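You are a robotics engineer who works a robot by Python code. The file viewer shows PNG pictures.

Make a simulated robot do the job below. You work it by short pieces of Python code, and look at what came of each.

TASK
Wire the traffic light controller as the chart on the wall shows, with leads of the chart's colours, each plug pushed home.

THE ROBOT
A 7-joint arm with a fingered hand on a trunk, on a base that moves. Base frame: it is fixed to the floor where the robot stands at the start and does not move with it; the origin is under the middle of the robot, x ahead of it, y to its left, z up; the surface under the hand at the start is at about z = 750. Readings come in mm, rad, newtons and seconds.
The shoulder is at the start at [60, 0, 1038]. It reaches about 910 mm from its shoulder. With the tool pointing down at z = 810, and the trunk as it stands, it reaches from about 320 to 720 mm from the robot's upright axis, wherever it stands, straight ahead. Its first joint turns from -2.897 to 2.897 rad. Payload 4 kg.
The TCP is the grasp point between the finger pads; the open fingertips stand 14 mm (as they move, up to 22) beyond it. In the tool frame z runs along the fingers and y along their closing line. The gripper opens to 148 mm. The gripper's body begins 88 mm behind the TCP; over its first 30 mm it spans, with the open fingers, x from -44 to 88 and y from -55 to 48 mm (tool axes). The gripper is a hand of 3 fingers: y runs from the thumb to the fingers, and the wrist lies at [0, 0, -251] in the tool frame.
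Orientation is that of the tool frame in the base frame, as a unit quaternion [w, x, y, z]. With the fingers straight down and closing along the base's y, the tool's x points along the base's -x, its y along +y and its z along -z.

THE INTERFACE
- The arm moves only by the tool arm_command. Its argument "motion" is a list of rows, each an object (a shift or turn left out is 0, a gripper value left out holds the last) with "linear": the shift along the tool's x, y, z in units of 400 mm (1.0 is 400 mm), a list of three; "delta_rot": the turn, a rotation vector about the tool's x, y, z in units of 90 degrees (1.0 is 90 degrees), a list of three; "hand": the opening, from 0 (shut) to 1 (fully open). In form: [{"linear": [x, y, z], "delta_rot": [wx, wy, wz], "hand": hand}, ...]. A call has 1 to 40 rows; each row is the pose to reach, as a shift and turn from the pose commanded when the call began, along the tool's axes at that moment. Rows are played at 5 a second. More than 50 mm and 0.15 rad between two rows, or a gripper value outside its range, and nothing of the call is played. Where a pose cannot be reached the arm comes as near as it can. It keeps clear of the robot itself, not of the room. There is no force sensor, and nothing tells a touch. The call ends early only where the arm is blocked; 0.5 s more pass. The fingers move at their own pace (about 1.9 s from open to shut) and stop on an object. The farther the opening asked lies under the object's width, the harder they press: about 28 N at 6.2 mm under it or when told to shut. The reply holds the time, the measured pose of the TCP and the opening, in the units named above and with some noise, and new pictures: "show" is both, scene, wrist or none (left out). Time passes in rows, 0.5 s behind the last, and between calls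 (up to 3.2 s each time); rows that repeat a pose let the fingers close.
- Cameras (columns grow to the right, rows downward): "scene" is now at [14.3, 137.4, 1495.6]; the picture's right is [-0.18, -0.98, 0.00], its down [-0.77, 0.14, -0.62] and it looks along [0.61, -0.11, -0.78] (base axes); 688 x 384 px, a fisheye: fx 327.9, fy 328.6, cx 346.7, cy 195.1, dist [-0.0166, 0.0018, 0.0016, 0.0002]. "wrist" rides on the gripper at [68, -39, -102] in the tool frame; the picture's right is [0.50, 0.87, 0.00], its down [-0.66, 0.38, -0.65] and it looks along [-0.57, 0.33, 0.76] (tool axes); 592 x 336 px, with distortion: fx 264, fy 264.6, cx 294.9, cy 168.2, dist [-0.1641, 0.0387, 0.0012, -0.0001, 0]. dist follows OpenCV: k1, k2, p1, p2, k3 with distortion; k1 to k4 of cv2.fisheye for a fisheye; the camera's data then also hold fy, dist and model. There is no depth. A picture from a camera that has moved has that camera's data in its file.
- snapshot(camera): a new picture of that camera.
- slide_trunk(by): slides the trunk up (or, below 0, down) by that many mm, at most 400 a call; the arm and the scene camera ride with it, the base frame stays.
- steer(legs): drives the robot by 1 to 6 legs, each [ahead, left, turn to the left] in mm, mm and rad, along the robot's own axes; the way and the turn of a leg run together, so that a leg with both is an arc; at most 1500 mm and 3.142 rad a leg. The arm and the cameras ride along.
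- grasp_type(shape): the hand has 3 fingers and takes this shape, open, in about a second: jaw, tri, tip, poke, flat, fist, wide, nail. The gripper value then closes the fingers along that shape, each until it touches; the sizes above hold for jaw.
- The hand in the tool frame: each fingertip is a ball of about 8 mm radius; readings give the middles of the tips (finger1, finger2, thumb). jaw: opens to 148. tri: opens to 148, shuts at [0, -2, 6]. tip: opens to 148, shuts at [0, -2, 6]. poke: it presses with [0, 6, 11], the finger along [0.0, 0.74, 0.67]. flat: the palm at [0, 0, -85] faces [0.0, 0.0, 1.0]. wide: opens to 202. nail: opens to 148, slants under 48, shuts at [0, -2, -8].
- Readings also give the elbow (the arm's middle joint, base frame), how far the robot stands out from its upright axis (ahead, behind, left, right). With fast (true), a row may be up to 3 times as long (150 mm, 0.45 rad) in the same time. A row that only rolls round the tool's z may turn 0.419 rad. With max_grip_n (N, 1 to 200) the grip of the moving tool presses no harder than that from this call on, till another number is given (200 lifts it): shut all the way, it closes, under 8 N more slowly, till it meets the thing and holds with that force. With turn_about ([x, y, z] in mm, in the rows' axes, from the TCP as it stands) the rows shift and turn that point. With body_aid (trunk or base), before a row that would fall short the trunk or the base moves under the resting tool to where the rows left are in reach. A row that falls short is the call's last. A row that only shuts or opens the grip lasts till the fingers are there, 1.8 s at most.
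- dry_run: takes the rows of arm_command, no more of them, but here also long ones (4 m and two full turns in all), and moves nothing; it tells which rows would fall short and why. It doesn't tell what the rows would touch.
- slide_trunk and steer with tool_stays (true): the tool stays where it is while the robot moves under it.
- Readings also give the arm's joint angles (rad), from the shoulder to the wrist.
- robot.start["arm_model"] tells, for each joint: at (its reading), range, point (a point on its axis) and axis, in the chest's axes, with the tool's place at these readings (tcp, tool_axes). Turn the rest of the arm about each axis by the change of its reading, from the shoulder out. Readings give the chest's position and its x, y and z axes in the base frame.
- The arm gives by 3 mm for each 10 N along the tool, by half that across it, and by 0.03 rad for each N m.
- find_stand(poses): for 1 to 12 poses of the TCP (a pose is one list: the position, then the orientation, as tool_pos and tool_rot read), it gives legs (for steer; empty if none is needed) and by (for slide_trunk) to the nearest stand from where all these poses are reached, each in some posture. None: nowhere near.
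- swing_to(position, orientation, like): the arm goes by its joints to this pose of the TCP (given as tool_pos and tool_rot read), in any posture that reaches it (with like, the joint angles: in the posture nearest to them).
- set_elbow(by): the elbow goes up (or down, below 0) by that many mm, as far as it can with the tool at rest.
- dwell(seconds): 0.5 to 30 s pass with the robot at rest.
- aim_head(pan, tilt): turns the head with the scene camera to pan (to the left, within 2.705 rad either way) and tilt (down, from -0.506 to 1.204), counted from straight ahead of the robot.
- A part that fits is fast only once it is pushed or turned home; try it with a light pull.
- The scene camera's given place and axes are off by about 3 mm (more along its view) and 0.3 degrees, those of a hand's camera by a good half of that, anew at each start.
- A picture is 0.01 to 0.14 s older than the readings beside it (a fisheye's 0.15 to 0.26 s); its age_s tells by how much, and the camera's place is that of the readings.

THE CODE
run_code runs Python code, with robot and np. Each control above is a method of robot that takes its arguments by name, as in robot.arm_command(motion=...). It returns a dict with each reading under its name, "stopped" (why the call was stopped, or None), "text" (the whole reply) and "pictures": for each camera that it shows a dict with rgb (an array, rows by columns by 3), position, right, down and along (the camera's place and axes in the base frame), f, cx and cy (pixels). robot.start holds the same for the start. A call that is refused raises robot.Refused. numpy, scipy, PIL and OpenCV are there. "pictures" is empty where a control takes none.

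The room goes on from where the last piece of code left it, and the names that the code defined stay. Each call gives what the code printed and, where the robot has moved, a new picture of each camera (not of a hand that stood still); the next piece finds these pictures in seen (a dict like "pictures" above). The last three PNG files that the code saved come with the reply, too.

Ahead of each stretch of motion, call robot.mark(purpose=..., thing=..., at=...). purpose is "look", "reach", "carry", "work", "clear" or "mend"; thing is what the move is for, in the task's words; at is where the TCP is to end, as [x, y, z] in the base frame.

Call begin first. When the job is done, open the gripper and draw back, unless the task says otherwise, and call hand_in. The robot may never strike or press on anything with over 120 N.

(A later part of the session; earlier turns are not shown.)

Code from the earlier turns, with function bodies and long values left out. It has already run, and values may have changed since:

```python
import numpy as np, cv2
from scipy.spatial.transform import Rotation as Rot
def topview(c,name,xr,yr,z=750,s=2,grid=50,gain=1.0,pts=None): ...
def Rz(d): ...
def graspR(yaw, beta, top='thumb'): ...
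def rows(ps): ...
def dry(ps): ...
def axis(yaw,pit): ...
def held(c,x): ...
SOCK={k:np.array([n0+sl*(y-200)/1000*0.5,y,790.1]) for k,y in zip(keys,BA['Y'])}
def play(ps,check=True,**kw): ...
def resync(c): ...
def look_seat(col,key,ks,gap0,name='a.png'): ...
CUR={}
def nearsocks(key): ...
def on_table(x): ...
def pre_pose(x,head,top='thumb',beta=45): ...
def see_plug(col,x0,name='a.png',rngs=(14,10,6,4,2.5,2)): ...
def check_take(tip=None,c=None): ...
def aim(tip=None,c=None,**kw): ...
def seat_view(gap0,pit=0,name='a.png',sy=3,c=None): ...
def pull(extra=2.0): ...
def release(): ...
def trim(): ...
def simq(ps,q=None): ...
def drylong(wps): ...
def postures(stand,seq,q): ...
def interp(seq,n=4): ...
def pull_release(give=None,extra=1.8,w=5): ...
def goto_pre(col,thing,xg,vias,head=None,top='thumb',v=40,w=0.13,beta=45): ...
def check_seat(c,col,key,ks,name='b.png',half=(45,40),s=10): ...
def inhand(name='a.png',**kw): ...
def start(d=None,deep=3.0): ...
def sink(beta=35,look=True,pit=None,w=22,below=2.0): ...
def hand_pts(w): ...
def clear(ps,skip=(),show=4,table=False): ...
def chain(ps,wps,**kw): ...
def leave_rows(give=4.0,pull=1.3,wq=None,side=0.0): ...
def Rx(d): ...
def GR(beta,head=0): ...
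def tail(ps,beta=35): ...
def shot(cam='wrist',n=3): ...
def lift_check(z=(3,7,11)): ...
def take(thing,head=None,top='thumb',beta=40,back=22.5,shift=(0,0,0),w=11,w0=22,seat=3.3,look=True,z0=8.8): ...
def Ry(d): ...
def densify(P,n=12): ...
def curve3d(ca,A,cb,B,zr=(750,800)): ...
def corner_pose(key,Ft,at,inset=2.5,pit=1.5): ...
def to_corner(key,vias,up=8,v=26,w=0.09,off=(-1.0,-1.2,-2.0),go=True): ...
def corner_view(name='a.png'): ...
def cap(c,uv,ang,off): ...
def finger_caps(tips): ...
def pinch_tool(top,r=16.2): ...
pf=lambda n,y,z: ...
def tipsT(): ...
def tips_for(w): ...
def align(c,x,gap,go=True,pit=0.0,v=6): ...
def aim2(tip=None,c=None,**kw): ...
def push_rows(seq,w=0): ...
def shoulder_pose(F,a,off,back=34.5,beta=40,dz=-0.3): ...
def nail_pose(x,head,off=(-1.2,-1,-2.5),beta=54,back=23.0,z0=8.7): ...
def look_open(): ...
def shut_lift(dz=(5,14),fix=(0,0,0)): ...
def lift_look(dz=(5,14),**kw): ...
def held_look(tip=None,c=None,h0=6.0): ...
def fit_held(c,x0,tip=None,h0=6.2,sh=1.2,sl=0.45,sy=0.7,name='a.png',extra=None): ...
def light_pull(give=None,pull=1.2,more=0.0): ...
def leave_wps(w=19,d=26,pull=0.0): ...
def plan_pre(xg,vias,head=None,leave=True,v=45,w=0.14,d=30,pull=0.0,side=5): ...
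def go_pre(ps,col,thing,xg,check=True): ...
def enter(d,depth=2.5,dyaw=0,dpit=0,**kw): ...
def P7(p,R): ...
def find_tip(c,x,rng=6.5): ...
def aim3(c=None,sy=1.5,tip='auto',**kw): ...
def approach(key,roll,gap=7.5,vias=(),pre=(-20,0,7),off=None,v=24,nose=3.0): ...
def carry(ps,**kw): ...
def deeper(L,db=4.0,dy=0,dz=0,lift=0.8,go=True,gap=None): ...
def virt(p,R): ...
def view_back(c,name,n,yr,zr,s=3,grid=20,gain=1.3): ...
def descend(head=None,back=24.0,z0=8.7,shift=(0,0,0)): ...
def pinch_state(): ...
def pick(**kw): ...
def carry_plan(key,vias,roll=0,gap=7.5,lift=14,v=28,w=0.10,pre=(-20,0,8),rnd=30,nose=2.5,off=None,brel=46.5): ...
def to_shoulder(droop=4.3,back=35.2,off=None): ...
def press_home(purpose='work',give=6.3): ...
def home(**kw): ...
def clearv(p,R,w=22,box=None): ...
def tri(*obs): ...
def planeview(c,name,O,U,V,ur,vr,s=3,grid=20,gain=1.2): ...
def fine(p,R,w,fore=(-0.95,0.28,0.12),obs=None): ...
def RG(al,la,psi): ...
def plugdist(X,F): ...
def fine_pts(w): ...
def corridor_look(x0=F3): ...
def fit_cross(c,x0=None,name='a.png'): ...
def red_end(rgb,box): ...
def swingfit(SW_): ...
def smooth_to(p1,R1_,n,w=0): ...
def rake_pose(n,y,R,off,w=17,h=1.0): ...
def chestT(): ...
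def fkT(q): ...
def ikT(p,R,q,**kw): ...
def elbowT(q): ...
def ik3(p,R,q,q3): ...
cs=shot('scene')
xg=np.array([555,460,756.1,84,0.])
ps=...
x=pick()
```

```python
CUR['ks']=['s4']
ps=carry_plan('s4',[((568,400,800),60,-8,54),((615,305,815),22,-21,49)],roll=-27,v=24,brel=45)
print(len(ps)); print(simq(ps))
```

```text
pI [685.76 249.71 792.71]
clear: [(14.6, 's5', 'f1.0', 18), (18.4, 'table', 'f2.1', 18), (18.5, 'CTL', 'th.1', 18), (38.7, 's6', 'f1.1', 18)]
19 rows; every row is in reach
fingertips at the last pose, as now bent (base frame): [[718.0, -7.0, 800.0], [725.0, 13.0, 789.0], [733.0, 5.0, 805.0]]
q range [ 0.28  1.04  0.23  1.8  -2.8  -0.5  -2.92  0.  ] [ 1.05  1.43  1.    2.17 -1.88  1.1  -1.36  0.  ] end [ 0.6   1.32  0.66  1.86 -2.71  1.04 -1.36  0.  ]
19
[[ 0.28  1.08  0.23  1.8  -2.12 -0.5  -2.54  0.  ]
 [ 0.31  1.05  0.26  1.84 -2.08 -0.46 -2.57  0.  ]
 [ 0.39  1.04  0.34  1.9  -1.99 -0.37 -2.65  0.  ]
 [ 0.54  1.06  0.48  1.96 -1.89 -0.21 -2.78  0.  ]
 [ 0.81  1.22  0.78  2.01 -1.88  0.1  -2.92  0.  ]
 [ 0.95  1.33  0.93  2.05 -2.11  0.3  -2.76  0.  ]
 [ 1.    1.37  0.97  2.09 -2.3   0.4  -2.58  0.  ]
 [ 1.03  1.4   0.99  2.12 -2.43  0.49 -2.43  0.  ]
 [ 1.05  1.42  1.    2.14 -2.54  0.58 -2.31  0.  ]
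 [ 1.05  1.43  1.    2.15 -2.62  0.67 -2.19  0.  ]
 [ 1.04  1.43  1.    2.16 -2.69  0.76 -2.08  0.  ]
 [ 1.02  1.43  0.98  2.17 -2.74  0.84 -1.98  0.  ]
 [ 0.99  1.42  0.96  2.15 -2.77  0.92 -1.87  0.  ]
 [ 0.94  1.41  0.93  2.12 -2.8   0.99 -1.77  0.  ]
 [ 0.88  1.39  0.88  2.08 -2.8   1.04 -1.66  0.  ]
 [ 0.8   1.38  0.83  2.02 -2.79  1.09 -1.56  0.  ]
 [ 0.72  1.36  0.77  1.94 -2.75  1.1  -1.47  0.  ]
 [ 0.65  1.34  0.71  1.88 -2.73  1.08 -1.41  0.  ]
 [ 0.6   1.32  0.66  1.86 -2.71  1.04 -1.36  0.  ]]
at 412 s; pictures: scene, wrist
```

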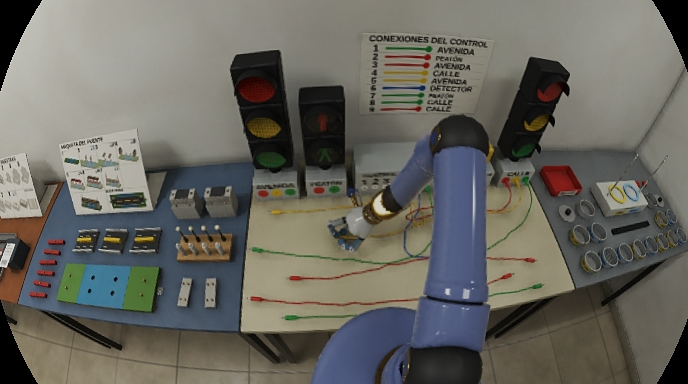

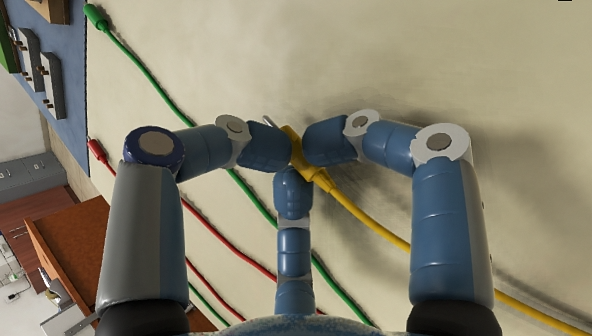

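```python
pE,RE,_=ps[-1]
for q3 in (-0.6,-0.3,0,0.3,0.6,0.9):
    qt,e=ik3(pE,RE,[0.6,1.3,q3,1.86,-2.7,1.0,-1.36],q3); print(q3,qt.round(2),round(e,2),elbowT(qt).round(0))
import io,contextlib
def quiet(f,*a,**k):
    with contextlib.redirect_stdout(io.StringIO()): return f(*a,**k)
_dry=dry
def noop(*a,**k): pass
res=[]
dry=noop; _clear=clear; clear=noop
try:
    for b1 in (54,62,70):
        for b2 in (50,58,66):
            for r1 in (-15,0,10):
                ps_=quiet(carry_plan,'s4',[((568,400,800),58,r1,b1),((615,305,815),22,-22,b2)],roll=-27,v=24,brel=45); Q=simq(ps_)
                res.append((b1,b2,r1,len(ps_),Q[:,2].max().round(2),Q[:,4].min().round(2),Q[:,6].min().round(2),Q[-1,:7].round(2)))
finally:
    dry=_dry; clear=_clear
for r in res: print(r)
```

```text
-0.6 [-0.49  1.28 -0.6   1.86 -2.94  0.61  0.11] 0.0 [ 396.  475. 1214.]
-0.3 [-0.23  1.17 -0.3   1.86 -2.79  0.69 -0.34] 0.0 [ 412.  401. 1248.]
0 [ 0.03  1.13  0.    1.86 -2.71  0.79 -0.68] 0.0 [ 416.  328. 1258.]
0.3 [ 0.3   1.17  0.3   1.86 -2.68  0.9  -0.99] 0.0 [ 410.  254. 1248.]
0.6 [ 0.55  1.28  0.6   1.86 -2.7   1.02 -1.3 ] 0.0 [ 392.  181. 1213.]
0.9 [ 0.8   1.51  0.9   1.86 -2.78  1.15 -1.65] 0.0 [ 357.  116. 1146.]
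(54, 50, -15, 19, np.float64(0.99), np.float64(-2.79), np.float64(-2.89), array([ 0.6 ,  1.31,  0.65,  1.86, -2.71,  1.04, -1.35]))
(54, 50, 0, 19, np.float64(1.0), np.float64(-2.79), np.float64(-2.88), array([ 0.6 ,  1.32,  0.66,  1.86, -2.71,  1.04, -1.36]))
(54, 50, 10, 20, np.float64(0.33), np.float64(-2.12), np.float64(-3.0), array([-0.78,  1.58, -0.97,  1.86, -0.13, -0.6 , -2.27]))
(54, 58, -15, 19, np.float64(0.99), np.float64(-2.72), np.float64(-2.91), array([ 0.56,  1.29,  0.61,  1.86, -2.71,  1.02, -1.3 ]))
(54, 58, 0, 19, np.float64(0.96), np.float64(-2.72), np.float64(-2.9), array([ 0.56,  1.29,  0.61,  1.86, -2.71,  1.02, -1.3 ]))
(54, 58, 10, 21, np.float64(0.31), np.float64(-2.12), np.float64(-2.95), array([-0.8 ,  1.6 , -0.99,  1.86, -0.16, -0.6 , -2.22]))
(54, 66, -15, 21, np.float64(0.98), np.float64(-2.7), np.float64(-2.89), array([ 0.5 ,  1.25,  0.54,  1.86, -2.7 ,  0.99, -1.23]))
(54, 66, 0, 20, np.float64(0.9), np.float64(-2.7), np.float64(-2.84), array([ 0.5 ,  1.25,  0.54,  1.86, -2.7 ,  0.99, -1.23]))
(54, 66, 10, 22, np.float64(0.3), np.float64(-2.12), np.float64(-2.86), array([-0.82,  1.63, -1.02,  1.86, -0.18, -0.61, -2.15]))
(62, 50, -15, 19, np.float64(0.93), np.float64(-2.79), np.float64(-2.77), array([ 0.58,  1.3 ,  0.63,  1.86, -2.71,  1.03, -1.33]))
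(62, 50, 0, 19, np.float64(0.94), np.float64(-2.79), np.float64(-2.71), array([ 0.59,  1.31,  0.64,  1.86, -2.71,  1.04, -1.34]))
(62, 50, 10, 21, np.float64(0.23), np.float64(-2.12), np.float64(-2.96), array([-0.79,  1.59, -0.98,  1.86, -0.14, -0.6 , -2.25]))
(62, 58, -15, 19, np.float64(0.91), np.float64(-2.72), np.float64(-2.78), array([ 0.54,  1.28,  0.59,  1.86, -2.7 ,  1.01, -1.28]))
(62, 58, 0, 19, np.float64(0.88), np.float64(-2.72), np.float64(-2.63), array([ 0.54,  1.28,  0.59,  1.86, -2.7 ,  1.01, -1.28]))
(62, 58, 10, 21, np.float64(0.23), np.float64(-2.12), np.float64(-2.88), array([-0.8 ,  1.6 , -1.  ,  1.86, -0.16, -0.6 , -2.21]))
(62, 66, -15, 20, np.float64(0.9), np.float64(-2.7), np.float64(-2.78), array([ 0.49,  1.25,  0.53,  1.86, -2.69,  0.99, -1.22]))
(62, 66, 0, 20, np.float64(0.79), np.float64(-2.7), np.float64(-2.55), array([ 0.48,  1.24,  0.51,  1.86, -2.69,  0.98, -1.21]))
(62, 66, 10, 21, np.float64(0.23), np.float64(-2.12), np.float64(-2.74), array([-0.82,  1.63, -1.02,  1.86, -0.18, -0.61, -2.15]))
(70, 50, -15, 20, np.float64(0.85), np.float64(-2.79), np.float64(-2.66), array([ 0.56,  1.29,  0.6 ,  1.86, -2.7 ,  1.02, -1.3 ]))
(70, 50, 0, 20, np.float64(0.88), np.float64(-2.79), np.float64(-2.54), array([ 0.57,  1.29,  0.62,  1.86, -2.71,  1.03, -1.32]))
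(70, 50, 10, 21, np.float64(0.23), np.float64(-2.12), np.float64(-2.9), array([-0.79,  1.58, -0.98,  1.86, -0.14, -0.6 , -2.25]))
(70, 58, -15, 20, np.float64(0.79), np.float64(-2.71), np.float64(-2.66), array([ 0.52,  1.26,  0.56,  1.86, -2.7 ,  1.  , -1.25]))
(70, 58, 0, 20, np.float64(0.78), np.float64(-2.71), np.float64(-2.54), array([ 0.52,  1.26,  0.56,  1.86, -2.7 ,  1.  , -1.25]))
(70, 58, 10, 21, np.float64(0.23), np.float64(-2.12), np.float64(-2.78), array([-0.8 ,  1.61, -1.  ,  1.86, -0.16, -0.6 , -2.2 ]))
(70, 66, -15, 20, np.float64(0.75), np.float64(-2.7), np.float64(-2.65), array([ 0.47,  1.23,  0.5 ,  1.86, -2.69,  0.97, -1.19]))
(70, 66, 0, 21, np.float64(0.63), np.float64(-2.7), np.float64(-2.54), array([ 0.45,  1.22,  0.48,  1.86, -2.69,  0.97, -1.17]))
(70, 66, 10, 22, np.float64(0.23), np.float64(-2.12), np.float64(-2.58), array([-0.82,  1.64, -1.03,  1.86, -0.19, -0.61, -2.13]))
at 412 s; pictures: none, as the robot has not moved
```

```python
for key in ('s4','s3','s1'):
  for beta,roll in ((43,-27),(35,-27),(35,-32)):
    R_=Rx(roll)@graspR(0,beta,'thumb'); p_=SOCK[key]+[-20,0,3]; out=[]
    for q3 in (0,0.3,0.6):
        qt,e=ik3(p_,R_,[0.6,1.3,q3,1.86,-2.7,1.0,-1.36],q3); out.append(qt[4:].round(2).tolist())
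    for q3 in (-0.5,-0.8):
        qt,e=ik3(p_,R_,[-0.6,1.3,q3,1.86,0,-0.7,-2.5],q3); out.append(qt[4:].round(2).tolist())
    print(key,beta,roll,out)
for nm,x in (('R2R',[411,-175,756.1,-100,0]),('G3R',[318,-168,756.1,-90,0]),('R3R',[376,-73,756.1,-78,0]),('R3L',[375,706,756.1,85,0]),('G3L',[316,610,756.1,90,0])):
    p_,R_=nail_pose(np.array(x,float),x[3]); out=[]
    for q3 in (-0.5,0,0.5):
        for q5,q6,q7 in (((-1.5,0.5,0),) if x[3]<0 else ((-2,-0.6,-2.2),)):
            qt,e=ik3(p_,R_,[0.9 if x[3]<0 else -0.9,1.2,q3,1.86,q5,q6,q7],q3); out.append((qt.round(2).tolist(),round(e,1)))
    print(nm); [print('   ',o) for o in out]
```

```text
s4 43 -27 [[-2.67, 0.73, -0.72], [-2.64, 0.85, -1.03], [-2.66, 0.97, -1.33], [0.27, -0.58, -3.22], [0.01, -0.53, -2.65]]
s4 35 -27 [[-2.85, 0.92, -0.6], [-2.87, 0.99, -0.9], [-2.91, 1.07, -1.23], [0.24, -0.8, -3.16], [0.15, -0.74, -2.7]]
s4 35 -32 [[-2.78, 0.96, -0.7], [-2.81, 1.05, -0.99], [-2.89, 1.13, -1.31], [0.35, -0.8, -3.28], [0.25, -0.7, -2.82]]
s3 43 -27 [[-2.57, 0.74, -0.75], [-2.56, 0.87, -1.03], [-2.6, 1.01, -1.31], [0.38, -0.54, -3.26], [0.07, -0.47, -2.65]]
s3 35 -27 [[-2.76, 0.92, -0.61], [-2.78, 1.02, -0.9], [-2.85, 1.11, -1.22], [0.33, -0.76, -3.18], [0.21, -0.67, -2.7]]
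s3 35 -32 [[-2.68, 0.96, -0.71], [-2.73, 1.07, -0.99], [-2.82, 1.18, -1.29], [0.44, -0.76, -3.31], [0.32, -0.63, -2.83]]
s1 43 -27 [[-2.36, 0.74, -0.82], [-2.39, 0.9, -1.05], [-2.47, 1.07, -1.29], [0.64, -0.46, -3.41], [0.23, -0.33, -2.71]]
s1 35 -27 [[-2.56, 0.91, -0.65], [-2.61, 1.05, -0.91], [-2.71, 1.18, -1.19], [0.54, -0.67, -3.26], [0.36, -0.53, -2.75]]
s1 35 -32 [[-2.49, 0.94, -0.75], [-2.56, 1.09, -1.0], [-2.68, 1.24, -1.27], [0.66, -0.67, -3.41], [0.5, -0.49, -2.92]]
R2R
    ([0.46, 1.26, -0.5, 1.54, -0.7, 0.17, -1.26], np.float64(0.0))
    ([0.82, 1.18, 0.0, 1.54, -1.53, 0.5, -0.77], np.float64(0.0))
    ([1.17, 1.26, 0.5, 1.54, -1.84, 0.86, -0.84], np.float64(0.0))
G3R
    ([0.58, 1.18, -0.5, 1.88, -3.07, 0.29, 0.83], np.float64(0.0))
    ([1.01, 1.08, 0.0, 1.88, -2.38, 0.49, -0.21], np.float64(0.0))
    ([1.44, 1.18, 0.5, 1.88, -2.28, 0.79, -0.69], np.float64(0.0))
R3R
    ([0.33, 1.15, -0.5, 2.08, 0.08, -0.45, -2.3], np.float64(0.0))
    ([0.81, 1.04, 0.0, 2.08, -2.55, 0.61, -0.02], np.float64(0.0))
    ([1.29, 1.15, 0.5, 2.08, -2.42, 0.9, -0.54], np.float64(0.0))
R3L
    ([-1.15, 1.15, -0.5, 2.1, -0.85, -0.97, -2.71], np.float64(0.0))
    ([-0.67, 1.04, 0.0, 2.1, -0.79, -0.63, -3.15], np.float64(0.0))
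    ([-0.18, 1.15, 0.5, 2.1, -0.3, -0.37, -3.98], np.float64(0.0))
G3L
    ([-1.06, 1.19, -0.5, 2.38, -0.84, -1.21, -3.06], np.float64(0.0))
    ([-0.48, 1.05, 0.0, 2.38, -0.8, -0.8, -3.5], np.float64(0.0))
    ([0.09, 1.19, 0.5, 2.38, -0.36, -0.48, -4.27], np.float64(0.0))
at 412 s; pictures: none, as the robot has not moved
```

```python
def tail_poses(ps,roll,db=8):
    p,R,_=ps[-1]; Gr=Rx(roll); R2=Rot.from_rotvec(-np.radians(db)*Gr[:,1]).as_matrix()@R
    return [(p+[5,0,0],R,0),(p+[10,0,0],R,0),(p+[17,0,1],R2,0),(p+[7,0,-5],R2,0),(p+[20,0,-4],R2,0)]
dry=noop; clear=noop; cand={}
try:
    for nm,vias in {'B1':[((568,400,800),58,0,70),((615,305,815),22,-22,66)],'B2':[((568,400,800),58,0,62),((615,305,815),22,-22,56)],'A1':[((568,400,800),58,12,58),((615,305,815),22,-10,50)],'A2':[((568,400,800),55,15,52),((615,305,815),15,0,44)]}.items():
        for roll in (-27,):
            cand[nm,roll]=quiet(carry_plan,'s4',vias,roll=roll,v=24,brel=45)
finally: dry=_dry; clear=_clear
for k,ps_ in cand.items():
    for db in (8,14):
        r=robot.dry_run(motion=rows(ps_+tail_poses(ps_,k[1],db))); print(k,db,r['text'][:600].replace('\n',' | '))
p,R,_=ps_[-1]; print('beta',np.degrees(np.arccos(R[0,2])))
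```

```text
('B1', -27) 8 every row is in reach | fingertips at the last pose, as now bent (base frame): [[736.0, -15.0, 794.0], [743.0, 5.0, 784.0], [750.0, -2.0, 801.0]]
('B1', -27) 14 every row is in reach | fingertips at the last pose, as now bent (base frame): [[736.0, -15.0, 794.0], [743.0, 5.0, 783.0], [748.0, -1.0, 801.0]]
('B2', -27) 8 every row is in reach | fingertips at the last pose, as now bent (base frame): [[736.0, -15.0, 794.0], [743.0, 5.0, 784.0], [750.0, -2.0, 801.0]]
('B2', -27) 14 every row is in reach | fingertips at the last pose, as now bent (base frame): [[736.0, -15.0, 794.0], [743.0, 5.0, 783.0], [748.0, -1.0, 801.0]]
('A1', -27) 8 every row is in reach | fingertips at the last pose, as now bent (base frame): [[736.0, -15.0, 794.0], [743.0, 5.0, 784.0], [750.0, -2.0, 801.0]]
('A1', -27) 14 every row is in reach | fingertips at the last pose, as now bent (base frame): [[736.0, -15.0, 794.0], [743.0, 5.0, 783.0], [748.0, -1.0, 801.0]]
('A2', -27) 8 every row is in reach | fingertips at the last pose, as now bent (base frame): [[736.0, -15.0, 794.0], [743.0, 5.0, 784.0], [750.0, -2.0, 801.0]]
('A2', -27) 14 every row is in reach | fingertips at the last pose, as now bent (base frame): [[736.0, -15.0, 794.0], [743.0, 5.0, 783.0], [748.0, -1.0, 801.0]]
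beta 42.49999999999998
at 412 s; pictures: scene, wrist
```

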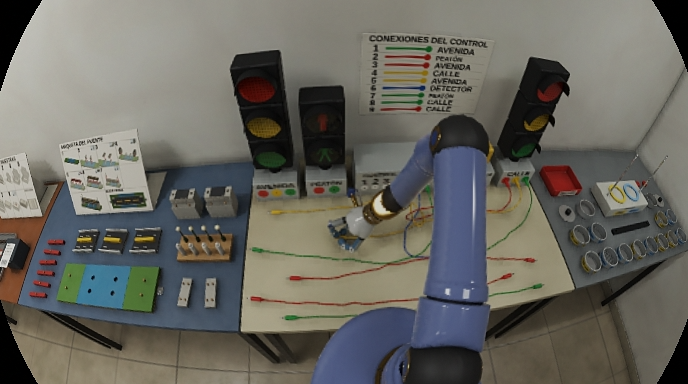

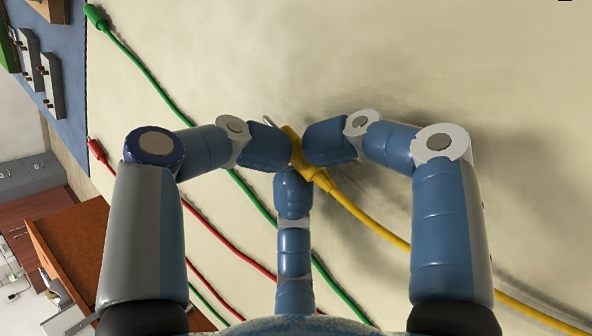

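```python
def probe(ps_,Rs):
    p,R,_=ps_[-1]; r=robot.dry_run(motion=rows(ps_+[(p+[10,0,0],R_,0) for R_ in Rs])); return r['text'].split('\n')[0][:260]
for k,ps_ in cand.items():
    R=ps_[-1][1]; Gr=Rx(-27)
    print(k,len(ps_),'pitch',probe(ps_,[Rot.from_rotvec(-np.radians(db)*Gr[:,1]).as_matrix()@R for db in range(4,44,4)]))
    print(k,'yaw-',probe(ps_,[Rz(-h)@R for h in range(5,60,5)]))
```

```text
('B1', -27) 21 pitch every row is in reach
('B1', -27) yaw- every row is in reach
('B2', -27) 19 pitch every row is in reach
('B2', -27) yaw- every row is in reach
('A1', -27) 21 pitch every row is in reach
('A1', -27) yaw- every row is in reach
('A2', -27) 23 pitch every row is in reach
('A2', -27) yaw- every row is in reach
at 412 s; pictures: scene, wrist
```

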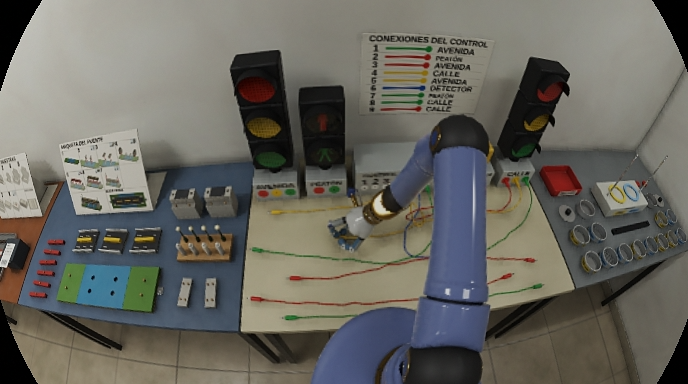

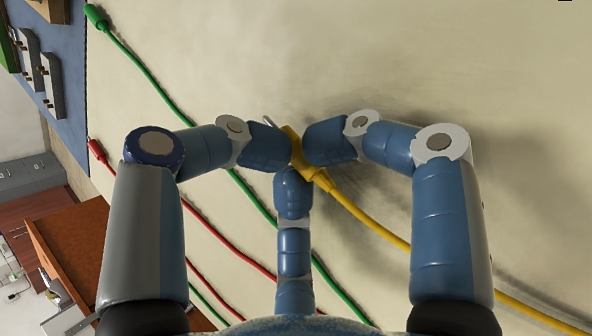

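```python
p,R,_=cand['B2',-27][-1]; Gr=Rx(-27)
for nm,R_ in (('pitch8',Rot.from_rotvec(-np.radians(8)*Gr[:,1]).as_matrix()@R),('pitch20',Rot.from_rotvec(-np.radians(20)*Gr[:,1]).as_matrix()@R),('pitch40',Rot.from_rotvec(-np.radians(40)*Gr[:,1]).as_matrix()@R),('yaw-55',Rz(-55)@R)):
    print(nm)
    for q3 in (-1.3,-1.0,-0.6,0,0.6,1.0,1.3):
        qt,e=ik3(p+[10,0,0],R_,[0.7*q3+0.1,1.3,q3,1.86,-2.7,1.0,-0.7-q3],q3)
        print('  ',q3,qt.round(2),round(e,1),' A-:',round(qt[4]+np.pi,2),round(qt[6]-np.pi,2))
```

```text
pitch8
   -1.3 [-1.    2.12 -1.3   1.85 -3.27  0.75  1.54] 0.0  A-: -0.13 -1.6
   -1.0 [-0.81  1.7  -1.    1.85 -3.08  0.73  0.84] 0.0  A-: 0.06 -2.3
   -0.6 [-0.47  1.35 -0.6   1.85 -2.92  0.81  0.13] 0.0  A-: 0.22 -3.02
   0 [ 0.06  1.19  0.    1.85 -2.87  0.95 -0.58] 0.0  A-: 0.27 -3.73
   0.6 [ 0.6   1.35  0.6   1.85 -2.94  1.09 -1.22] 0.0  A-: 0.21 -4.36
   1.0 [ 0.93  1.7   1.    1.85 -3.06  1.16 -1.77] 0.0  A-: 0.08 -4.91
   1.3 [ 1.13  2.12  1.3   1.85 -3.2   1.17 -2.28] 0.0  A-: -0.05 -5.42
pitch20
   -1.3 [-1.82  3.28 -1.3   1.84 -3.33  0.69  2.97] 0.0  A-: -0.19 -0.17
   -1.0 [-0.83  1.87 -1.    1.84 -2.78  0.93  0.78] 0.0  A-: 0.36 -2.36
   -0.6 [-0.45  1.48 -0.6   1.84 -2.86  1.11  0.16] 0.0  A-: 0.28 -2.98
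   0 [ 0.12  1.3   0.    1.84 -3.06  1.22 -0.5 ] 0.0  A-: 0.08 -3.65
   0.6 [ 0.7   1.48  0.6   1.84 -3.29  1.2  -1.16] 0.0  A-: -0.15 -4.31
   1.0 [ 1.08  1.87  1.    1.84 -3.45  1.08 -1.76] 0.0  A-: -0.31 -4.9
   1.3 [ 1.32  2.35  1.3   1.84 -3.5   0.89 -2.38] 0.0  A-: -0.36 -5.52
pitch40
   -1.3 [-1.11  2.64 -1.3   1.67 -2.07  0.71  1.09] 0.0  A-: 1.07 -2.06
   -1.0 [-0.78  2.12 -1.    1.67 -2.34  1.18  0.66] 0.0  A-: 0.8 -2.48
   -0.6 [-0.37  1.71 -0.6   1.67 -2.75  1.52  0.18] 0.0  A-: 0.39 -2.97
   0 [ 0.24  1.52  0.    1.67 -3.34  1.58 -0.48] 0.0  A-: -0.2 -3.62
   0.6 [ 0.85  1.71  0.6   1.67 -3.86  1.28 -1.08] 0.0  A-: -0.72 -4.22
   1.0 [ 1.26  2.12  1.    1.67 -4.16  0.83 -1.5 ] 0.0  A-: -1.02 -4.65
   1.3 [ 1.59  2.64  1.3   1.67 -4.22  0.31 -2.04] 0.0  A-: -1.08 -5.18
yaw-55
   -1.3 [-0.73  1.81 -1.3   1.08 -2.49 -0.89  0.9 ] 0.0  A-: 0.65 -2.24
   -1.0 [-0.65  1.65 -1.    1.08 -2.95 -0.81  1.13] 0.0  A-: 0.19 -2.01
   -0.6 [-0.49  1.48 -0.6   1.08 -0.42  0.84 -1.68] 0.0  A-: 2.72 -4.82
   0 [-0.18  1.38  0.    1.08 -1.14  1.07 -1.39] 0.0  A-: 2.0 -4.54
   0.6 [ 0.13  1.48  0.6   1.08 -1.71  1.4  -1.34] 0.0  A-: 1.43 -4.49
   1.0 [ 0.29  1.65  1.    1.08 -2.1   1.63 -1.42] 0.0  A-: 1.04 -4.56
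   1.3 [ 0.36  1.81  1.3   1.08 -2.42  1.77 -1.54] 0.0  A-: 0.72 -4.68
at 412 s; pictures: none, as the robot has not moved
```

```python
a=axis(0,4.3); pS,RS=shoulder_pose(SOCK['s4']-a*6.5,a,np.zeros(3),back=35.2,dz=0.2); print(pS,np.degrees(np.arccos(RS[0,2])))
for q3 in (-0.3,0,0.3,0.6):
    print(q3,[ik3(pS+[dn,0,0],RS,[0.7*q3+0.1,1.3,q3,1.86,-2.7,1.0,-0.7-q3],q3)[0][4:].round(2) for dn in (0,13)])
for k,ps_ in cand.items():
    print(k); clear(ps_,table=True); print(simq(ps_+tail_poses(ps_,-27,6))[::3,:7])
```

```text
[690.7  249.71 787.25] 40.00000000000001
-0.3 [array([-2.82,  0.75, -0.31]), array([-2.81,  0.71, -0.32])]
0 [array([-2.76,  0.84, -0.65]), array([-2.75,  0.8 , -0.67])]
0.3 [array([-2.75,  0.93, -0.96]), array([-2.74,  0.9 , -0.98])]
0.6 [array([-2.78,  1.04, -1.27]), array([-2.77,  1.01, -1.29])]
('B1', -27)
clear: [(14.6, 's5', 'f1.0', 20), (18.4, 'table', 'f2.1', 20), (18.5, 'CTL', 'th.1', 20), (38.7, 's6', 'f1.1', 20)]
[[ 0.28  1.08  0.23  1.8  -2.12 -0.51 -2.54]
 [ 0.21  0.97  0.16  1.88 -2.04 -0.4  -2.38]
 [ 0.07  0.89  0.04  1.93 -1.97 -0.29 -2.17]
 [ 0.5   0.97  0.57  2.   -1.93  0.28 -2.26]
 [ 0.54  1.01  0.63  2.04 -2.19  0.57 -1.85]
 [ 0.54  1.09  0.62  2.03 -2.44  0.81 -1.52]
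 [ 0.52  1.21  0.54  1.94 -2.69  1.   -1.23]
 [ 0.42  1.22  0.45  1.84 -2.68  0.94 -1.15]
 [ 0.38  1.25  0.36  1.85 -2.85  1.01 -0.98]]
('B2', -27)
clear: [(14.6, 's5', 'f1.0', 18), (18.4, 'table', 'f2.1', 18), (18.5, 'CTL', 'th.1', 18), (38.7, 's6', 'f1.1', 18)]
[[ 0.28  1.08  0.23  1.8  -2.12 -0.51 -2.54]
 [ 0.31  0.99  0.25  1.9  -1.98 -0.37 -2.48]
 [ 0.65  1.06  0.65  2.   -1.8   0.11 -2.64]
 [ 0.86  1.22  0.89  2.09 -2.35  0.56 -2.13]
 [ 0.83  1.25  0.87  2.12 -2.57  0.85 -1.8 ]
 [ 0.72  1.29  0.75  2.01 -2.71  1.04 -1.49]
 [ 0.56  1.28  0.6   1.86 -2.7   1.02 -1.3 ]
 [ 0.48  1.28  0.48  1.83 -2.85  1.01 -1.12]]
('A1', -27)
clear: [(14.6, 's5', 'f1.0', 20), (18.4, 'table', 'f2.1', 20), (18.5, 'CTL', 'th.1', 20), (38.7, 's6', 'f1.1', 20)]
[[ 0.28  1.08  0.23  1.8  -2.12 -0.51 -2.54]
 [ 0.25  1.02  0.15  1.81 -2.06 -0.56 -2.35]
 [ 0.25  0.98  0.08  1.85 -1.94 -0.55 -2.23]
 [ 0.38  0.93  0.2   1.99 -1.29 -0.35 -2.8 ]
 [-0.07  0.94 -0.28  2.09 -0.73 -0.69 -2.92]
 [-0.47  1.15 -0.65  2.08 -0.35 -0.81 -2.73]
 [-0.73  1.46 -0.88  1.94 -0.08 -0.65 -2.46]
 [-0.77  1.58 -0.97  1.84 -0.14 -0.59 -2.26]
 [-0.84  1.74 -1.04  1.85 -0.01 -0.7  -2.19]]
('A2', -27)
clear: [(14.6, 's5', 'f1.0', 22), (18.4, 'table', 'f2.1', 22), (18.5, 'CTL', 'th.1', 22), (38.7, 's6', 'f1.1', 22)]
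[[ 0.28  1.08  0.23  1.8  -2.12 -0.51 -2.54]
 [ 0.31  1.05  0.19  1.82 -2.04 -0.57 -2.42]
 [ 0.34  1.03  0.16  1.84 -1.92 -0.61 -2.29]
 [ 0.48  1.    0.26  1.96 -1.5  -0.45 -2.61]
 [ 0.25  0.95 -0.01  2.07 -0.89 -0.67 -2.9 ]
 [-0.13  1.02 -0.36  2.11 -0.5  -0.87 -2.82]
 [-0.54  1.24 -0.7   2.04 -0.18 -0.8  -2.64]
 [-0.75  1.51 -0.91  1.88 -0.07 -0.6  -2.41]
 [-0.77  1.59 -0.99  1.82 -0.16 -0.58 -2.23]
 [-0.81  1.73 -1.05  1.81 -0.03 -0.67 -2.19]]
at 412 s; pictures: none, as the robot has not moved
```

```python
ps=carry_plan('s4',[((568,400,800),58,0,68),((615,305,815),22,-22,64)],roll=-27,v=24,brel=45)
d=carry(ps)
```

```text
pI [685.76 249.71 792.71]
clear: [(14.6, 's5', 'f1.0', 19), (18.4, 'table', 'f2.1', 19), (18.5, 'CTL', 'th.1', 19), (38.7, 's6', 'f1.1', 19)]
20 rows; every row is in reach
fingertips at the last pose, as now bent (base frame): [[718.0, -7.0, 800.0], [725.0, 13.0, 789.0], [733.0, 5.0, 805.0]]
q range [ 0.15  0.9   0.12  1.8  -2.7  -0.51 -2.54  0.  ] [ 0.62  1.24  0.7   2.06 -1.8   1.01 -1.2   0.  ] end [ 0.48  1.24  0.51  1.86 -2.69  0.98 -1.2   0.  ]
t=416.7 rows=20 p=[686.22 249.58 793.  ] err=[ 0.47 -0.13  0.29] rot=[-0.07  0.11 -0.06] w=9.7 tips=[[12.2, 5.1, -9.0], [-12.4, 5.4, -10.0], [0.3, -11.6, -9.3]] q=[0.663, 1.365, 0.738, 1.857, -2.721, 1.072, -1.452]
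cam pose - cmd [ 0.87 -0.02  0.33] [0.02 0.13 0.05]
plug [698.86 249.85 793.79   0.74   4.99   0.03] sd [0.25 0.1  0.65 0.22 1.42 0.11] n [39, 5, 11, 12] rms 0.48
held: back 22.5 lat 0.4 up -3.7 yaw -1.7 pitch -6.6 tip in tool [  0.64 -19.12  17.97]
tip edge at 4.0 strength 124 others [(np.float64(-1.0), 100)]
sockets shift [-0.98 -0.03 -0.36  0.01] sd [0.37 0.09 0.54 0.05] [('s4', 41)] expected [0.2  0.05 0.02]
plug [698.88 249.7  795.55   0.37   8.88   0.  ] sd [0.23 0.09 0.48 0.18 0.87 0.11] n [39, 5, 11, 14] rms 0.66
held: back 22.6 lat 0.3 up -3.5 yaw -3.8 pitch -3.3 tip in tool [  2.09 -20.75  16.35]
hole - pin tip [ 7.82 -0.14 -7.97] plug yaw,pitch [0.37 8.88]
at 417 s; pictures: scene, wrist, a.png
```

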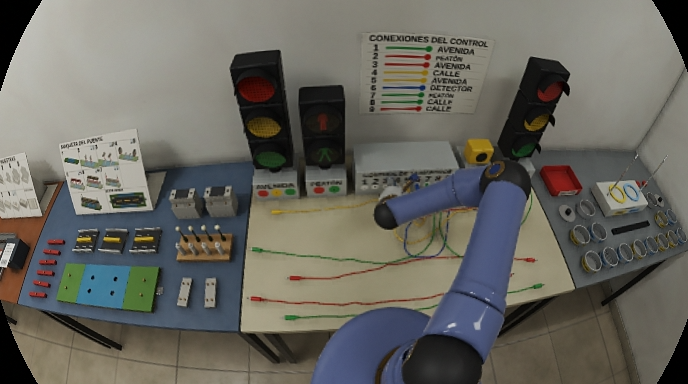

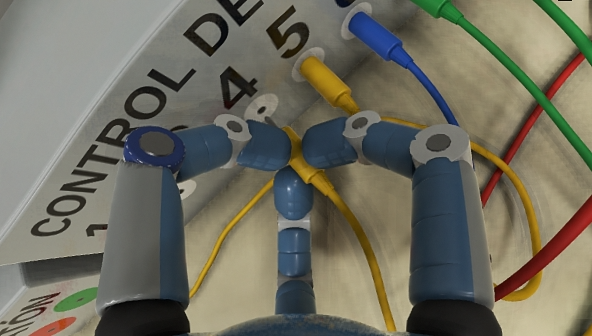

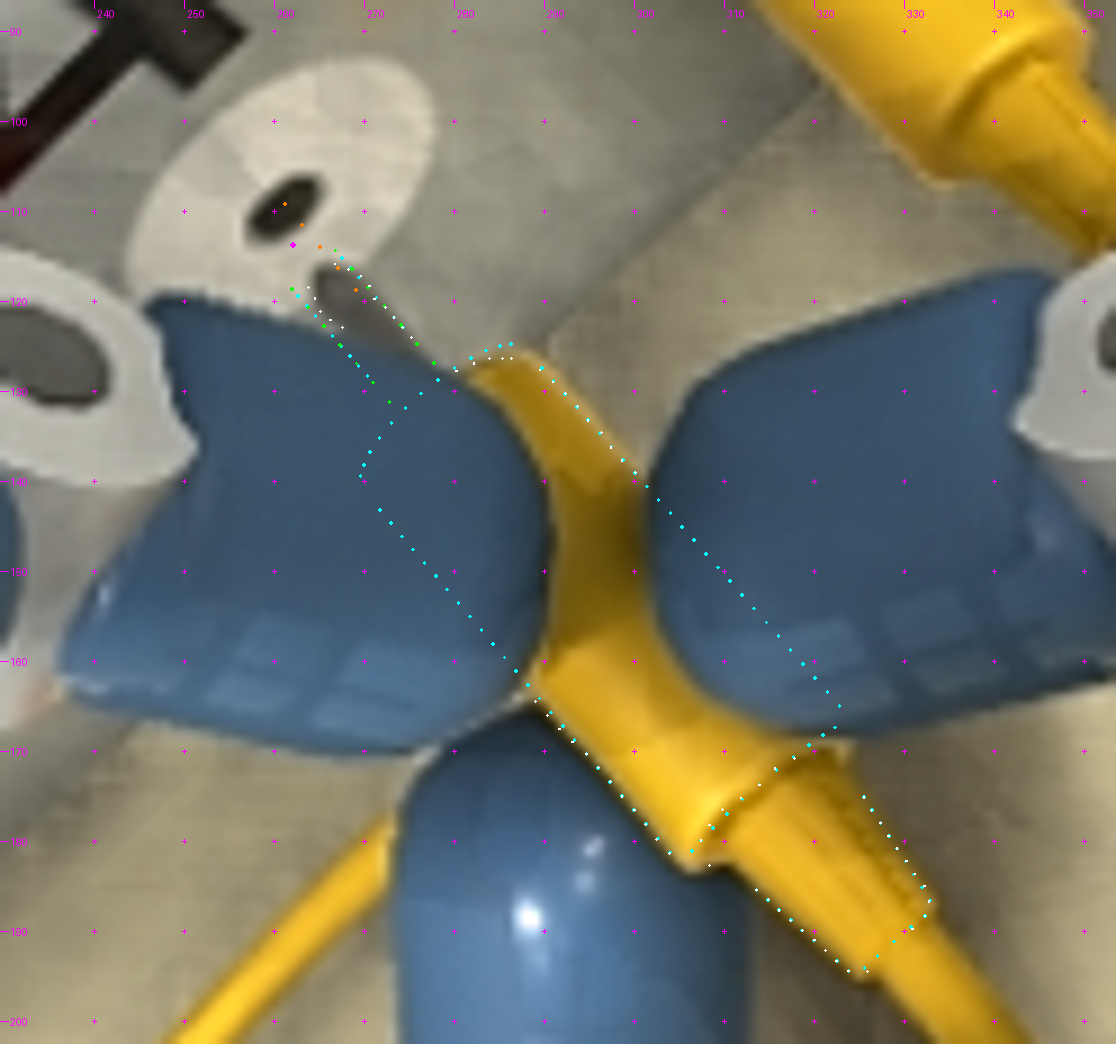

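```python
_ft=find_tip
def find_tip(c,x,rng=2.8): return _ft(c,x,rng=rng)
c=CUR['ca']; CUR['Ft'],CUR['at']=held(CUR['cl'],CUR['xl'])
d=aim3(c=c)
```

```text
plug [698.85 249.85 793.82   0.74   5.08   0.03] sd [0.25 0.1  0.65 0.22 1.42 0.11] n [39, 5, 11, 12] rms 0.47
held: back 22.5 lat 0.4 up -3.7 yaw -1.7 pitch -6.5 tip in tool [  0.66 -19.15  17.94]
tip edge at -1.05 strength 100 others []
sockets shift [-0.98 -0.03 -0.36  0.01] sd [0.37 0.09 0.54 0.05] [('s4', 41)] expected [0.2  0.05 0.02]
plug [698.77 249.93 792.88   0.98   2.74   0.06] sd [0.25 0.09 0.51 0.17 0.76 0.11] n [39, 5, 11, 11] rms 0.5
held: back 22.5 lat 0.4 up -3.7 yaw -0.5 pitch -8.5 tip in tool [ -0.15 -18.17  18.77]
hole - pin tip [ 7.78 -0.53 -3.81] plug yaw,pitch [0.98 2.74]
at 417 s; pictures: a.png
```

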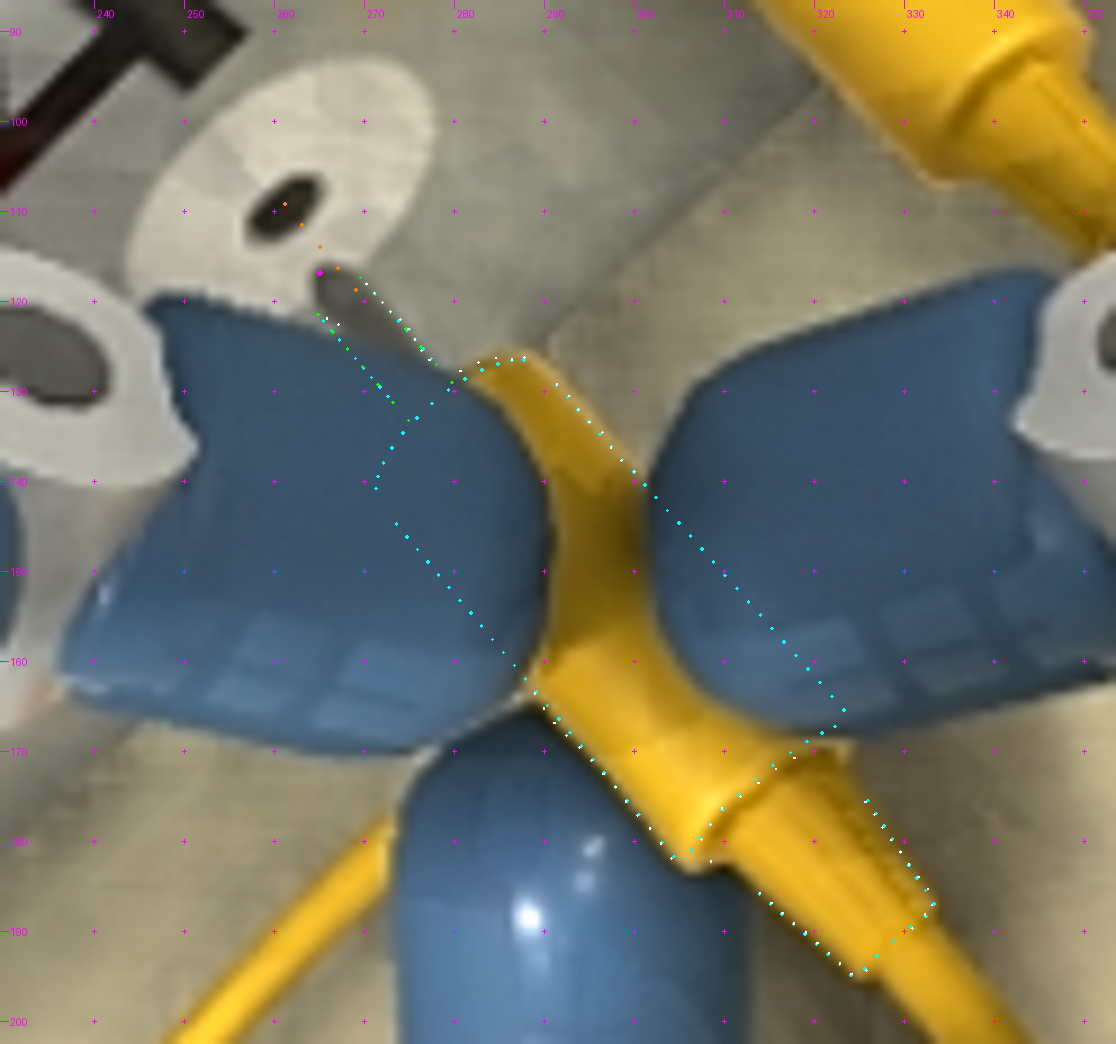

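```python
d=enter(d,depth=2.4,dyaw=-0.8,dpit=-1.0,sy=2)
```

```text
clear: [(6.7, 'CTL', 'th.1', 0), (8.6, 's5', 'f1.1', 0)]
t=417.9 rows=4 p=[696.56 248.69 787.7 ] err=[ 0.63 -0.86 -1.65] rot=[-0.   -0.01 -0.09] w=9.7 tips=[[10.9, 4.9, -9.2], [-12.4, 5.4, -10.0], [-0.4, -11.5, -8.0]] q=[0.641, 1.372, 0.737, 1.806, -2.679, 1.045, -1.473]
cam pose - cmd [ 1.04 -0.41 -1.97] [ 0.12  0.07 -0.02]
sockets shift [-0.8  -0.2  -0.94 -0.02] sd [0.38 0.1  0.62 0.05] [('s4', 26)] expected [ 0.2   0.22 -0.16]
plug [709.19 249.45 787.67   0.67   4.62   0.17] sd [0.24 0.1  0.66 0.22 1.39 0.11] n [39, 4, 10, 13] rms 0.49
held: back 22.4 lat 0.2 up -4.3 yaw -1.3 pitch -5.7 tip in tool [  0.1  -19.19  17.86]
hole - pin tip [-2.44 -0.15  0.37] plug yaw,pitch [0.67 4.62]
at 418 s; pictures: scene, wrist, a.png
```

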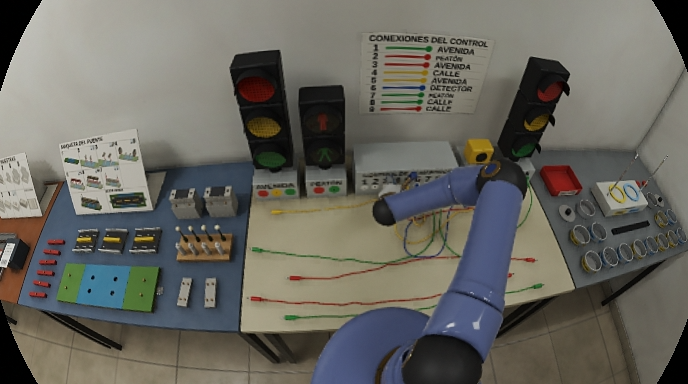

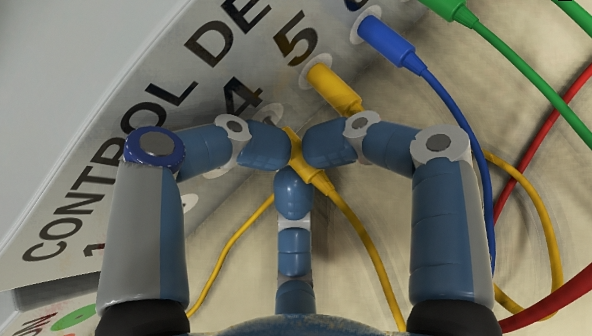

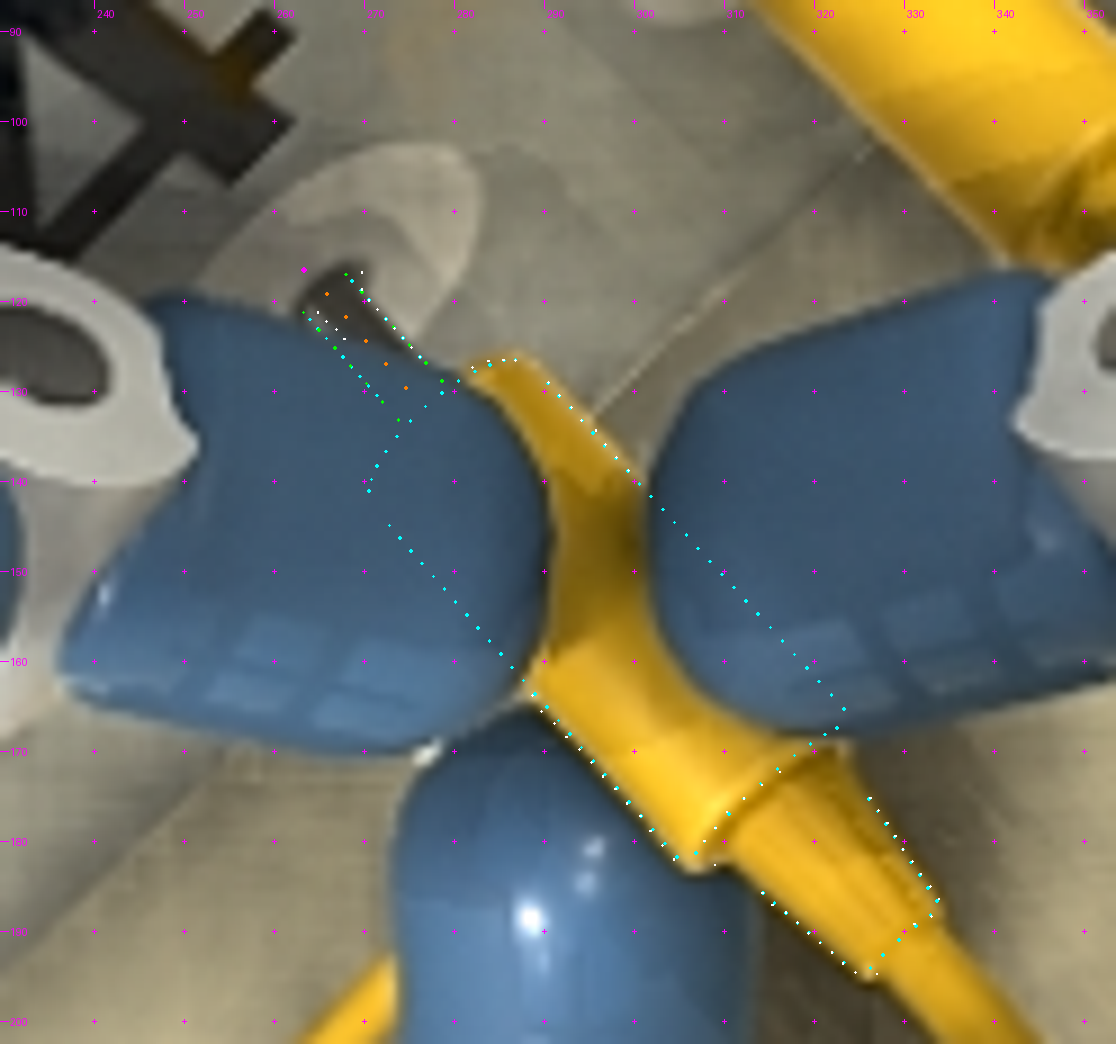

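```python
x=deeper(5.8,6,0,0.2,lift=1.0)
```

```text
clear: [(4.4, 'CTL', 'th.1', 0), (5.0, 's5', 'f1.0', 0), (31.1, 's6', 'f1.1', 0)]
t=419.0 rows=3 p=[700.13 249.99 792.2 ] err=[-1.45 -0.    0.77] rot=[ 0.01  0.13 -0.16] w=9.8 tips=[[11.8, 4.8, -9.0], [-12.4, 5.4, -10.0], [0.0, -9.4, -10.6]] q=[0.674, 1.412, 0.731, 1.822, -2.848, 1.084, -1.408]
cam pose - cmd [-1.13  0.93  0.73] [ 0.04  0.23 -0.14]
sockets shift [-0.75  0.66 -0.33  0.01] sd [0.41 0.1  0.6  0.05] [('s4', 26)] expected [ 0.16  0.47 -0.02]
plug [713.94 250.71 789.64  -0.59   3.13   0.23] sd [0.5  0.14 0.6  0.33 1.73 0.13] n [34, 7, 12, 11] rms 0.57
pin depth 7.17 yaw -0.6 pitch 3.1
  tip behind front 22.9 offset [-0.68 -9.7  10.67] dist 14.4
  tip behind front 24.8 offset [ 0.13 11.93 -0.06] dist 11.9
  tip behind front 15.3 offset [-0.8   6.38 15.78] dist 17.0
at 419 s; pictures: scene, wrist, a.png
```

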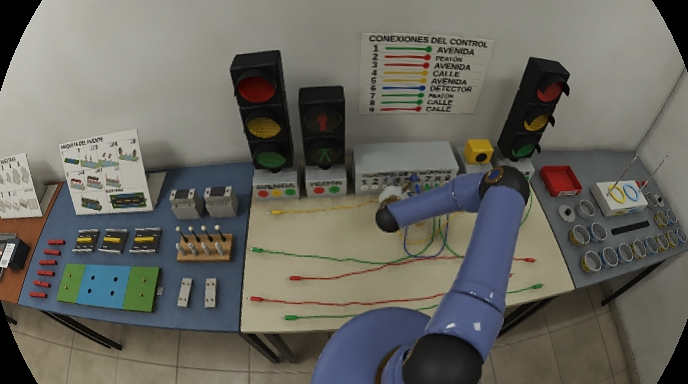

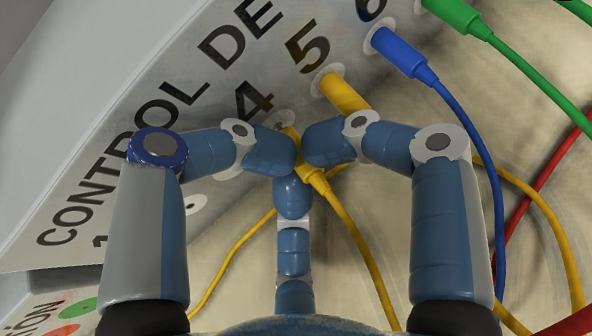

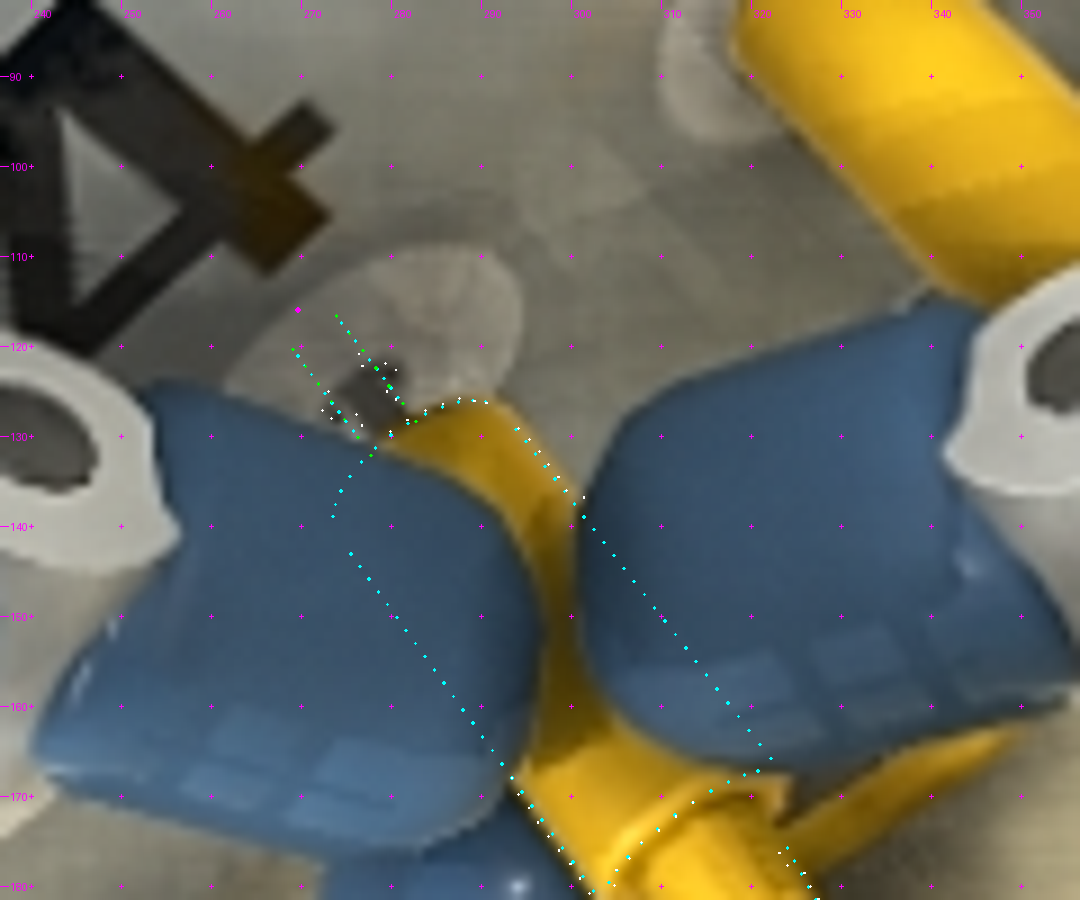

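```python
home()
```

```text
clear: [(4.1, 'CTL', 'th.1', 0), (5.5, 's5', 'f1.1', 0), (32.3, 's6', 'f1.1', 0)]
t=420.1 rows=3 p=[688.7  250.38 786.4 ] err=[-0.41  0.73  0.23] rot=[ 0.13 -0.26  0.31] w=16.4 tips=[[15.2, 6.0, -9.5], [-14.1, 7.3, -9.1], [0.3, -14.9, -9.3]] q=[0.674, 1.405, 0.721, 1.848, -2.824, 1.086, -1.41]
cam pose - cmd [ 1.27  1.14 -1.19] [ 0.21 -0.2   0.27]
sockets shift [ 0.35  0.34 -1.24 -0.02] sd [0.43 0.1  0.54 0.05] [('s4', 40)] expected [ 0.84  0.21 -0.71]
plug [714.23 250.06 788.36   0.02   5.47   0.18] sd [0.52 0.13 0.6  0.34 1.5  0.13] n [40, 13, 14, 13] rms 0.59
pin depth 6.34 yaw 0.0 pitch 5.5
  tip behind front 34.3 offset [ -0.77 -12.19   8.05] dist 14.6
  tip behind front 36.3 offset [ 0.58 13.4  -6.09] dist 14.7
  tip behind front 20.2 offset [-1.36  8.33 14.22] dist 16.5
shoulder ok True 35.6 [ 0.09  0.24 -0.93]
back 35.6 off [ 0.09  0.24 -0.93] gap 7.6 push [14.57 -0.55  2.14]
t=422.2 rows=6 p=[698.36 247.85 788.4 ] err=[-5.23 -0.78 -0.4 ] rot=[ 0.15  0.39 -0.14] w=7.6 tips=[[11.4, 6.2, -7.5], [-9.8, 6.5, -8.8], [0.0, -5.0, -14.6]] q=[0.665, 1.407, 0.731, 1.812, -2.793, 1.058, -1.436]
cam pose - cmd [-6.63  1.21 -1.72] [0.3  0.37 0.05]
sockets shift [-1.03  0.56 -1.04 -0.01] sd [0.41 0.1  0.58 0.05] [('s4', 30)] expected [-0.7   1.   -0.66]
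plug [720.56 249.78 789.06   0.59   5.84  -0.14] sd [0.5  0.12 0.52 0.52 2.94 0.13] n [32, 13, 3, 3] rms 0.57
pin depth 14.08 yaw 0.6 pitch 5.8
  tip behind front 32.9 offset [-0.58 -9.75  6.61] dist 11.8
  tip behind front 34.9 offset [ 0.12  9.48 -2.17] dist 9.7
  tip behind front 30.3 offset [-1.39  6.31 12.95] dist 14.5
give -5.9
t=422.9 rows=2 p=[696.55 249.   788.6 ] err=[-0.51 -0.02 -0.95] rot=[0.33 0.13 0.08] w=7.4 tips=[[10.3, 5.3, -7.3], [-10.3, 4.5, -9.1], [0.4, -6.0, -13.7]] q=[0.668, 1.403, 0.728, 1.822, -2.801, 1.065, -1.429]
cam pose - cmd [-0.97  0.1  -1.52] [0.25 0.18 0.09]
sockets shift [-0.97 -0.07 -0.54  0.01] sd [0.42 0.1  0.58 0.05] [('s4', 27)] expected [-0.23  0.06 -0.28]
plug [720.5  249.34 789.53   0.86   3.48  -0.05] sd [0.56 0.13 0.56 0.7  4.84 0.14] n [30, 13, 1, 2] rms 0.54
pin depth 13.96 yaw 0.9 pitch 3.5
  tip behind front 33.2 offset [-0.22 -8.64  5.75] dist 10.4
  tip behind front 34.3 offset [-0.04 10.56 -1.87] dist 10.7
  tip behind front 30.2 offset [-0.85  5.9  12.51] dist 13.9
at 423 s; pictures: scene, wrist, b.png, a.png
```

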